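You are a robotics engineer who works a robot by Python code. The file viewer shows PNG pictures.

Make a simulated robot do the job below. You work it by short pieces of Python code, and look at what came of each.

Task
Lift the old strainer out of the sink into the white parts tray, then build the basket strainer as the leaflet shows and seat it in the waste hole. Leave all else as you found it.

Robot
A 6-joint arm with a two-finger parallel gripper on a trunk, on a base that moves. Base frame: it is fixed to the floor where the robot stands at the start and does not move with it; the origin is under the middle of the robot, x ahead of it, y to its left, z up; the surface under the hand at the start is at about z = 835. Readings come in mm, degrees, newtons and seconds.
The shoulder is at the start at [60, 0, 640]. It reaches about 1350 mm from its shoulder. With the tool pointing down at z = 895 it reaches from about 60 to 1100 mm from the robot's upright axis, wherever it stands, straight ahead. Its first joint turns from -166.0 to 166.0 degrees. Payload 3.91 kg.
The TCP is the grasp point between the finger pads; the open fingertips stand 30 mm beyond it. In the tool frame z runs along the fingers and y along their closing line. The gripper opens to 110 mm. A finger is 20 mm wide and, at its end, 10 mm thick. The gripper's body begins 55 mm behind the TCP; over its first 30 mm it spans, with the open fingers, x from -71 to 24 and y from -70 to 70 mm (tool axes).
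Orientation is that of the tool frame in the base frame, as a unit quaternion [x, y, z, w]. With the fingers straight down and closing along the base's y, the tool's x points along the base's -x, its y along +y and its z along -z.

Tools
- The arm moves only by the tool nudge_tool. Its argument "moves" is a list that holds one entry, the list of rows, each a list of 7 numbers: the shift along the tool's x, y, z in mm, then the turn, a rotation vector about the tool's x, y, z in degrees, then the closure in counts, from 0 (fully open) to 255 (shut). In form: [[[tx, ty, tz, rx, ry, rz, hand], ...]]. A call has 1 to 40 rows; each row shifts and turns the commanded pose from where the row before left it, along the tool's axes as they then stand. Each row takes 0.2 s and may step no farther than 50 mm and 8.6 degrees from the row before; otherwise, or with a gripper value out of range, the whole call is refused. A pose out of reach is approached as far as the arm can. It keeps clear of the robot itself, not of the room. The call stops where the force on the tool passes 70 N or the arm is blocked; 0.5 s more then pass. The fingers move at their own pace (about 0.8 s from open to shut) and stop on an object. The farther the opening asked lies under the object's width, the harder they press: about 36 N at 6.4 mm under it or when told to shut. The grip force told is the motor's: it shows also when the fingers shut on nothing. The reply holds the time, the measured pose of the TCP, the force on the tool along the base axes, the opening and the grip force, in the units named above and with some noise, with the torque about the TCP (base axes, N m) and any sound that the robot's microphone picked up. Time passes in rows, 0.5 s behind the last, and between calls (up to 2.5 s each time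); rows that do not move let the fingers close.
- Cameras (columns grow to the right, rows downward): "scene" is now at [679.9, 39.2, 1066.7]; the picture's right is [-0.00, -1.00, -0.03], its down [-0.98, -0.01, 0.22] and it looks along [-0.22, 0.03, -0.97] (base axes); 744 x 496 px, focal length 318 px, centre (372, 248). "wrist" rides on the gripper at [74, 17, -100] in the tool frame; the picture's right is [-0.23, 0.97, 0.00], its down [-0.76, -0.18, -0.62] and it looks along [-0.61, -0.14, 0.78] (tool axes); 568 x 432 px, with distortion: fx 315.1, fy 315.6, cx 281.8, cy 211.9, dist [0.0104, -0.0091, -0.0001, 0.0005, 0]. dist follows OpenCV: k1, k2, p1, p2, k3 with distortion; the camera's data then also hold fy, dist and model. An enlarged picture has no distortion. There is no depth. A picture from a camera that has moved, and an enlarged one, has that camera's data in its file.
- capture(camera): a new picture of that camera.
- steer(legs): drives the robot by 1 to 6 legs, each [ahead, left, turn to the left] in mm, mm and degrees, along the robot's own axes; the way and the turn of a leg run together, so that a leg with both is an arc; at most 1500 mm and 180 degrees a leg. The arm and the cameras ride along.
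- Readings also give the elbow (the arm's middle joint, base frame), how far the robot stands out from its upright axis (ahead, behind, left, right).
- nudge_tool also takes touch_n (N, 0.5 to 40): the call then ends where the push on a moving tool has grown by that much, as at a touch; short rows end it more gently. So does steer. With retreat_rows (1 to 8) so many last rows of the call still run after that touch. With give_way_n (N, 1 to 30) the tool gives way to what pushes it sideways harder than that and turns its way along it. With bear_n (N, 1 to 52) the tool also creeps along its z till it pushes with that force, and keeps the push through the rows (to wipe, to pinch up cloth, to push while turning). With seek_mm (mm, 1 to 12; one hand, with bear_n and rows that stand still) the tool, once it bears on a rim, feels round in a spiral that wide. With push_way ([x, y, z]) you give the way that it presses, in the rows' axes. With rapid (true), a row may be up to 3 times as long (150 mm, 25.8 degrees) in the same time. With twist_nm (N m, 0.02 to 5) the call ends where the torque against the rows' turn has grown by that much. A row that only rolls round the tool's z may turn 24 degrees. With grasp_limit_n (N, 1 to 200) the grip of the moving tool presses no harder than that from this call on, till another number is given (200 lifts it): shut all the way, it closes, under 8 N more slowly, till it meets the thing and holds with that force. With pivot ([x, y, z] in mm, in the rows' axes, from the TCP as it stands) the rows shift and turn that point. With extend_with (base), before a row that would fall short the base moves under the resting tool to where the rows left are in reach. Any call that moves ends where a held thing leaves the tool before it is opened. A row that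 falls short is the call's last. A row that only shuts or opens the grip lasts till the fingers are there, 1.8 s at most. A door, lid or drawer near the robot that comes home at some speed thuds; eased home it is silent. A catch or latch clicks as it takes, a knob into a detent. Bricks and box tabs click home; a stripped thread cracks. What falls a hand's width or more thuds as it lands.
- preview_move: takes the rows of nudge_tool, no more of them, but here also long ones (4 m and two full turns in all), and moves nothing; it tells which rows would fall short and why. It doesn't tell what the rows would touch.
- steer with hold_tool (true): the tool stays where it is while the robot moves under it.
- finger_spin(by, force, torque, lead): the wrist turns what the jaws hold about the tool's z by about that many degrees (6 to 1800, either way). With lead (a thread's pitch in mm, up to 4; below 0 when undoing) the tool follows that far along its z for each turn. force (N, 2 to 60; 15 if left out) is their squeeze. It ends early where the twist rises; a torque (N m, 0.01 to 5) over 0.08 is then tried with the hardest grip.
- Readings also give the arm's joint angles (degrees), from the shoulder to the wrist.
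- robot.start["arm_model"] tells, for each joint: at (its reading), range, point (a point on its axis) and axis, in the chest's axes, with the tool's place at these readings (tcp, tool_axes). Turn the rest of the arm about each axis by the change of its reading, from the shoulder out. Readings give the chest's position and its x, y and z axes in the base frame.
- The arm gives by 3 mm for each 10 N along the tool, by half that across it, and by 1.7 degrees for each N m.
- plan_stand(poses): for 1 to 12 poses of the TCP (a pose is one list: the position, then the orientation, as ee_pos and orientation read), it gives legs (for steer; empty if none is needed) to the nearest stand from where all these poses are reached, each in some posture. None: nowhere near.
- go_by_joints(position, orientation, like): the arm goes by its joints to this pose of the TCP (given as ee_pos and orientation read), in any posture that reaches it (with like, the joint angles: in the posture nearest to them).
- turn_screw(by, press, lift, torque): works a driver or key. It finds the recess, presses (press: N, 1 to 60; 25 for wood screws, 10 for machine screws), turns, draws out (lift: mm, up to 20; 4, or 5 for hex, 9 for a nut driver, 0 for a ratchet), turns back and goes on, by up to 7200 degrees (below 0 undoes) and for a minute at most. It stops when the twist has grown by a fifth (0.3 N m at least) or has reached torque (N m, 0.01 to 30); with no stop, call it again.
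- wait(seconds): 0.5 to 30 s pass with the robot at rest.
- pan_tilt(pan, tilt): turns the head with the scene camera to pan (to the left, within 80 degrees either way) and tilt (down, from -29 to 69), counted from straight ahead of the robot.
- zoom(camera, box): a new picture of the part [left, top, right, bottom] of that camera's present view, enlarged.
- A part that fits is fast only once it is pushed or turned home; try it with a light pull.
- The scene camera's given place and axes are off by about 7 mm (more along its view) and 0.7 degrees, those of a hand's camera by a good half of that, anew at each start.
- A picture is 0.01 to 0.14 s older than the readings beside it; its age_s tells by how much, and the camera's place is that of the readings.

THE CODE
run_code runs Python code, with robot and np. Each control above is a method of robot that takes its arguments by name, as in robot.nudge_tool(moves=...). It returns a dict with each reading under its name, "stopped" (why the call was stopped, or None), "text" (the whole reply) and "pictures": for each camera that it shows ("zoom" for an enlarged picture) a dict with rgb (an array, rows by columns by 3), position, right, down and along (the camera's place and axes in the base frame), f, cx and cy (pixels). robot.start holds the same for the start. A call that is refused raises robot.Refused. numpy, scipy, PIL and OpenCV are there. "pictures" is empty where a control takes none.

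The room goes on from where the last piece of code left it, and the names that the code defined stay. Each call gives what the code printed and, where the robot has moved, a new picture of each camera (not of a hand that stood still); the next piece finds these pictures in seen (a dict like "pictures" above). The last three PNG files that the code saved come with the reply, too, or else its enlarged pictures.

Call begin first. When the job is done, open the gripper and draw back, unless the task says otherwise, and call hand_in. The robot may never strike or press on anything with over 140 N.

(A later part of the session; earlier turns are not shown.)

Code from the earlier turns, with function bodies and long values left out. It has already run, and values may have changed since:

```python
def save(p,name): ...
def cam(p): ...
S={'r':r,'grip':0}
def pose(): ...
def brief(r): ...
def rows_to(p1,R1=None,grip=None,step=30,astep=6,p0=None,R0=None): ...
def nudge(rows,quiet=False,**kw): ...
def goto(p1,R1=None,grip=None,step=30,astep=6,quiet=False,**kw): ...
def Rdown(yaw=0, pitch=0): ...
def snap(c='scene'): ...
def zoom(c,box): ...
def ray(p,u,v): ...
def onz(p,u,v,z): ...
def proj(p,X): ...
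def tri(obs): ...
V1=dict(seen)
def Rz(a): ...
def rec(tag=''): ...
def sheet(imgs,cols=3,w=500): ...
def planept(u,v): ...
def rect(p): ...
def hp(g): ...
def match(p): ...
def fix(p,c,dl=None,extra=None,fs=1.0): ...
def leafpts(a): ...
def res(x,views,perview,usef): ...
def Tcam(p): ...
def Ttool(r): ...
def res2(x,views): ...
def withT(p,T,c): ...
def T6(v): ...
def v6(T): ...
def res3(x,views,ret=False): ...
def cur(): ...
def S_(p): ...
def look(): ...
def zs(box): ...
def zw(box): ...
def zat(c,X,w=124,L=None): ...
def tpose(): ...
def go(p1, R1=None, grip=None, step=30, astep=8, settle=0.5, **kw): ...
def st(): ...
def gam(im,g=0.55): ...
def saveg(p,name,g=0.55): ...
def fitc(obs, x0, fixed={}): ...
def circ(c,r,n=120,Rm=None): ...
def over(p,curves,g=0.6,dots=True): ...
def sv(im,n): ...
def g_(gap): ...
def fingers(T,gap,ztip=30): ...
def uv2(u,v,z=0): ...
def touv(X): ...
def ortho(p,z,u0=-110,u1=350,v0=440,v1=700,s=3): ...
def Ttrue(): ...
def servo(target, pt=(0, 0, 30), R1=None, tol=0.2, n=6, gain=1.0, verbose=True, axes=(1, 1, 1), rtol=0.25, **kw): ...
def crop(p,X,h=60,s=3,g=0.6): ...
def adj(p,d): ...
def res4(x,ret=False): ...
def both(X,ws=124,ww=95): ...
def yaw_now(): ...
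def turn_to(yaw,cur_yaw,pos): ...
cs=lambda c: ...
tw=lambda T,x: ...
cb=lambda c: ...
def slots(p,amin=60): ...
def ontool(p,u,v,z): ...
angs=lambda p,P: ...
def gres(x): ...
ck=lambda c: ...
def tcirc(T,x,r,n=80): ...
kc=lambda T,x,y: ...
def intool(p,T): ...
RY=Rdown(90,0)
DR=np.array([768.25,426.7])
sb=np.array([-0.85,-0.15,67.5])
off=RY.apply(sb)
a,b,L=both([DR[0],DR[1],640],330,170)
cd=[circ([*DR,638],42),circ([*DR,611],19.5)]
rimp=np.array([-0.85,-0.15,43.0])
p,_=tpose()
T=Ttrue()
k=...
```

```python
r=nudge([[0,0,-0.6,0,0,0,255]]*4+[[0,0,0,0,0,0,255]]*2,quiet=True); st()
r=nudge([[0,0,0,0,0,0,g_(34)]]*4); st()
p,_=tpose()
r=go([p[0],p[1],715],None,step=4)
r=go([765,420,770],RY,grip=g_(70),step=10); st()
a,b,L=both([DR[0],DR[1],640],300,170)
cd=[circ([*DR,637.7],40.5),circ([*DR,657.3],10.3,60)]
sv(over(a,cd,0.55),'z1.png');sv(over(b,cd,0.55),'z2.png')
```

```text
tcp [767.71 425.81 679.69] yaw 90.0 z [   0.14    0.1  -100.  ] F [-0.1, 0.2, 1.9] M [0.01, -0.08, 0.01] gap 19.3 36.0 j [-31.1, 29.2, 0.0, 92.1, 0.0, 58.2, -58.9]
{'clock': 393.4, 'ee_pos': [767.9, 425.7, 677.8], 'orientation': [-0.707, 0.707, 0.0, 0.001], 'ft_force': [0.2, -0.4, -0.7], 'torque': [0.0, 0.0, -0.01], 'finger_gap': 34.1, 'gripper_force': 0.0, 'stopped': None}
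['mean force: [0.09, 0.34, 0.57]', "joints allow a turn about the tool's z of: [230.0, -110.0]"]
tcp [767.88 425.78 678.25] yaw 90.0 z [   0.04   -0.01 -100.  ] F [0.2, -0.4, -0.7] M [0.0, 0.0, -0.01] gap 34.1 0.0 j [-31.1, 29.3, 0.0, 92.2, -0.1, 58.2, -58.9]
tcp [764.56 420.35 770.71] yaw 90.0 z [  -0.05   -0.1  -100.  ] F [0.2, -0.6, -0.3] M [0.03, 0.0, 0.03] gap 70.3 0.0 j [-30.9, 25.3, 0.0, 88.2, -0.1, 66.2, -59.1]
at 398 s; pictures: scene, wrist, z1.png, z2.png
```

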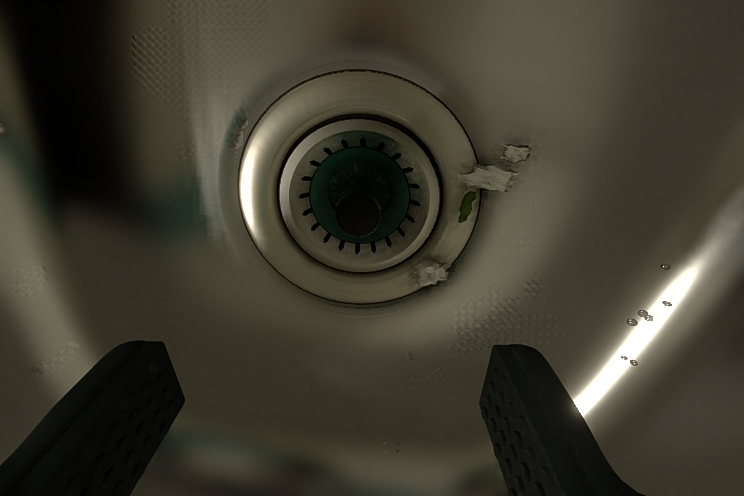

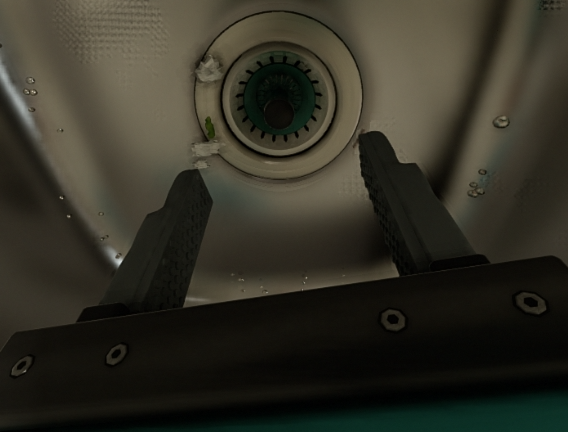

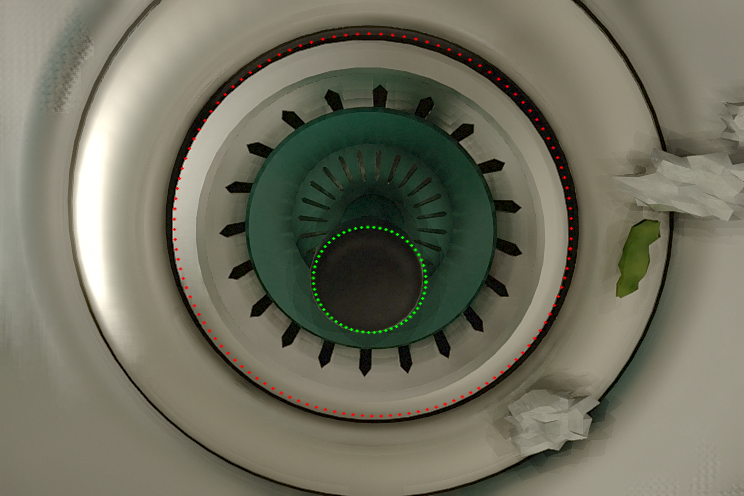

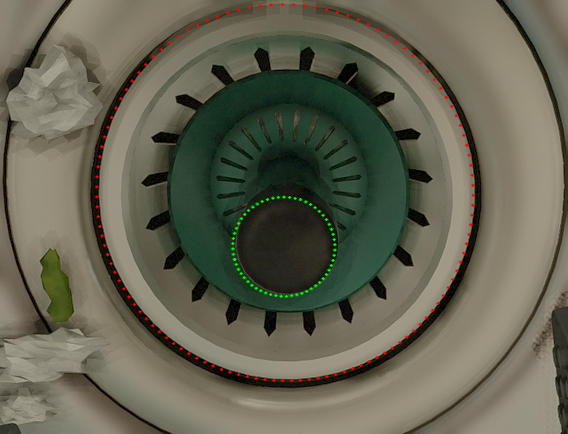

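```python
r=go([740,410,865],RY,step=15)
r=go([690,400,975],RY,step=15,grip=0)
r=go([560,250,1100],Rdown(60,0),step=25)
r=go([449.6,36.5,1150.3],Rdown(0,0),step=25); st()
r=robot.pan_tilt(pan=0,tilt=0); r=robot.wait(seconds=2); brief(r)
p=snap('scene')
sv(sheet([V1['scene']['rgb'],p['rgb']],2,744),'z1.png')
save(zoom('scene',[80,70,330,240]),'z2.png')
```

```text
tcp [ 449.39   35.68 1150.32] yaw 0.2 z [   0.36    0.12 -100.  ] F [-0.1, 0.7, -0.4] M [0.03, 0.0, 0.02] gap 109.7 0.1 j [-5.2, -18.4, 0.0, 98.5, 0.0, 99.5, 5.1]
{'clock': 413.3, 'ee_pos': [450.0, 36.5, 1149.3], 'orientation': [-0.001, 1.0, 0.0, 0.001], 'ft_force': [-0.4, 0.5, 0.5], 'torque': [-0.02, 0.01, -0.04], 'finger_gap': 109.7, 'gripper_force': 0.0, 'stopped': None}
['mean force: [-0.11, 0.09, 0.02]']
at 413 s; pictures: scene, wrist, z1.png, z2.png
```

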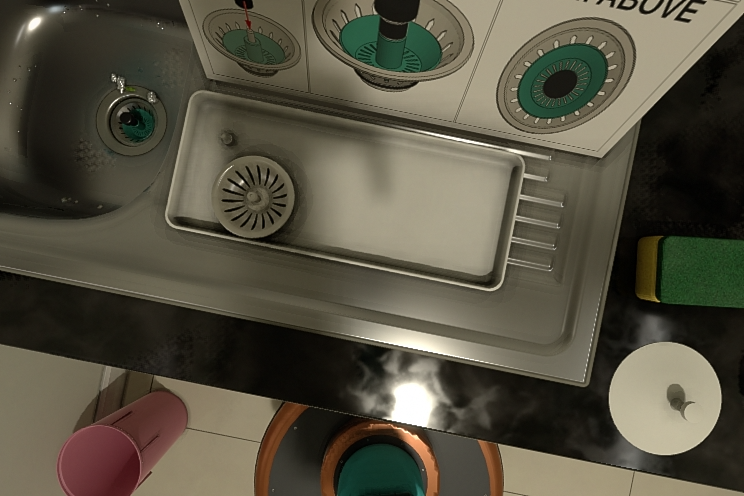

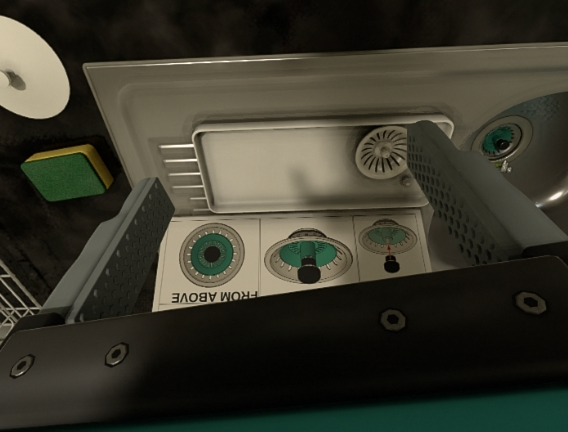

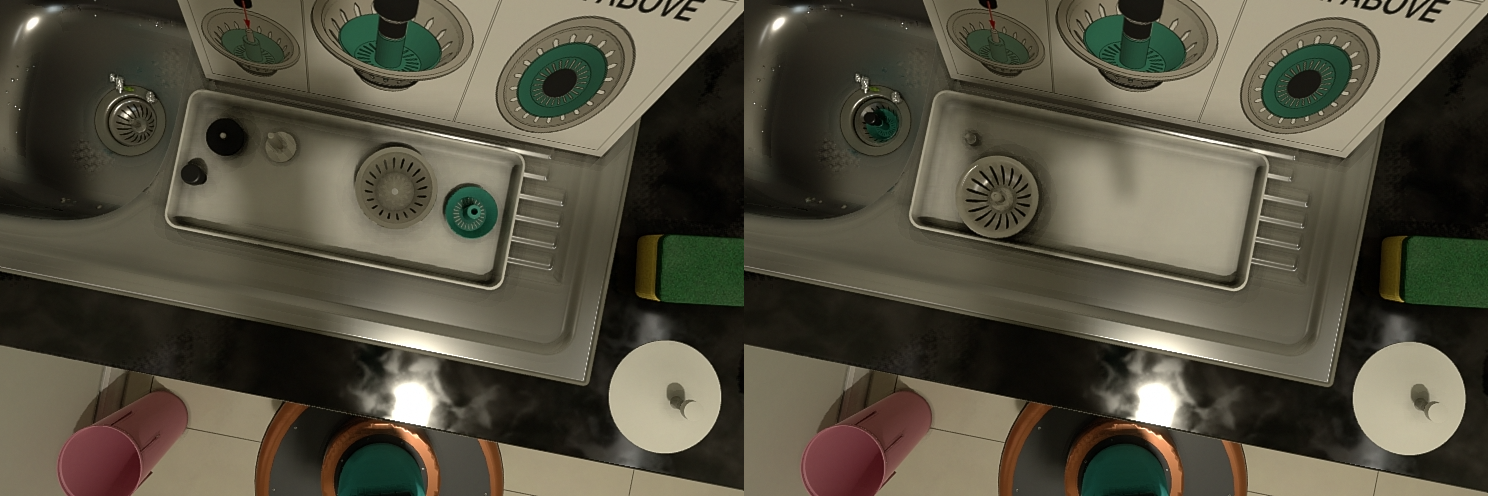

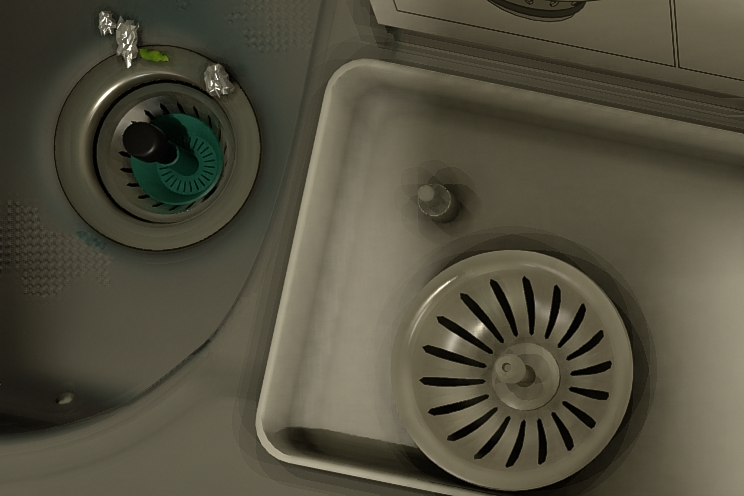

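Request:
hand_in()

```text
Handed in.
```

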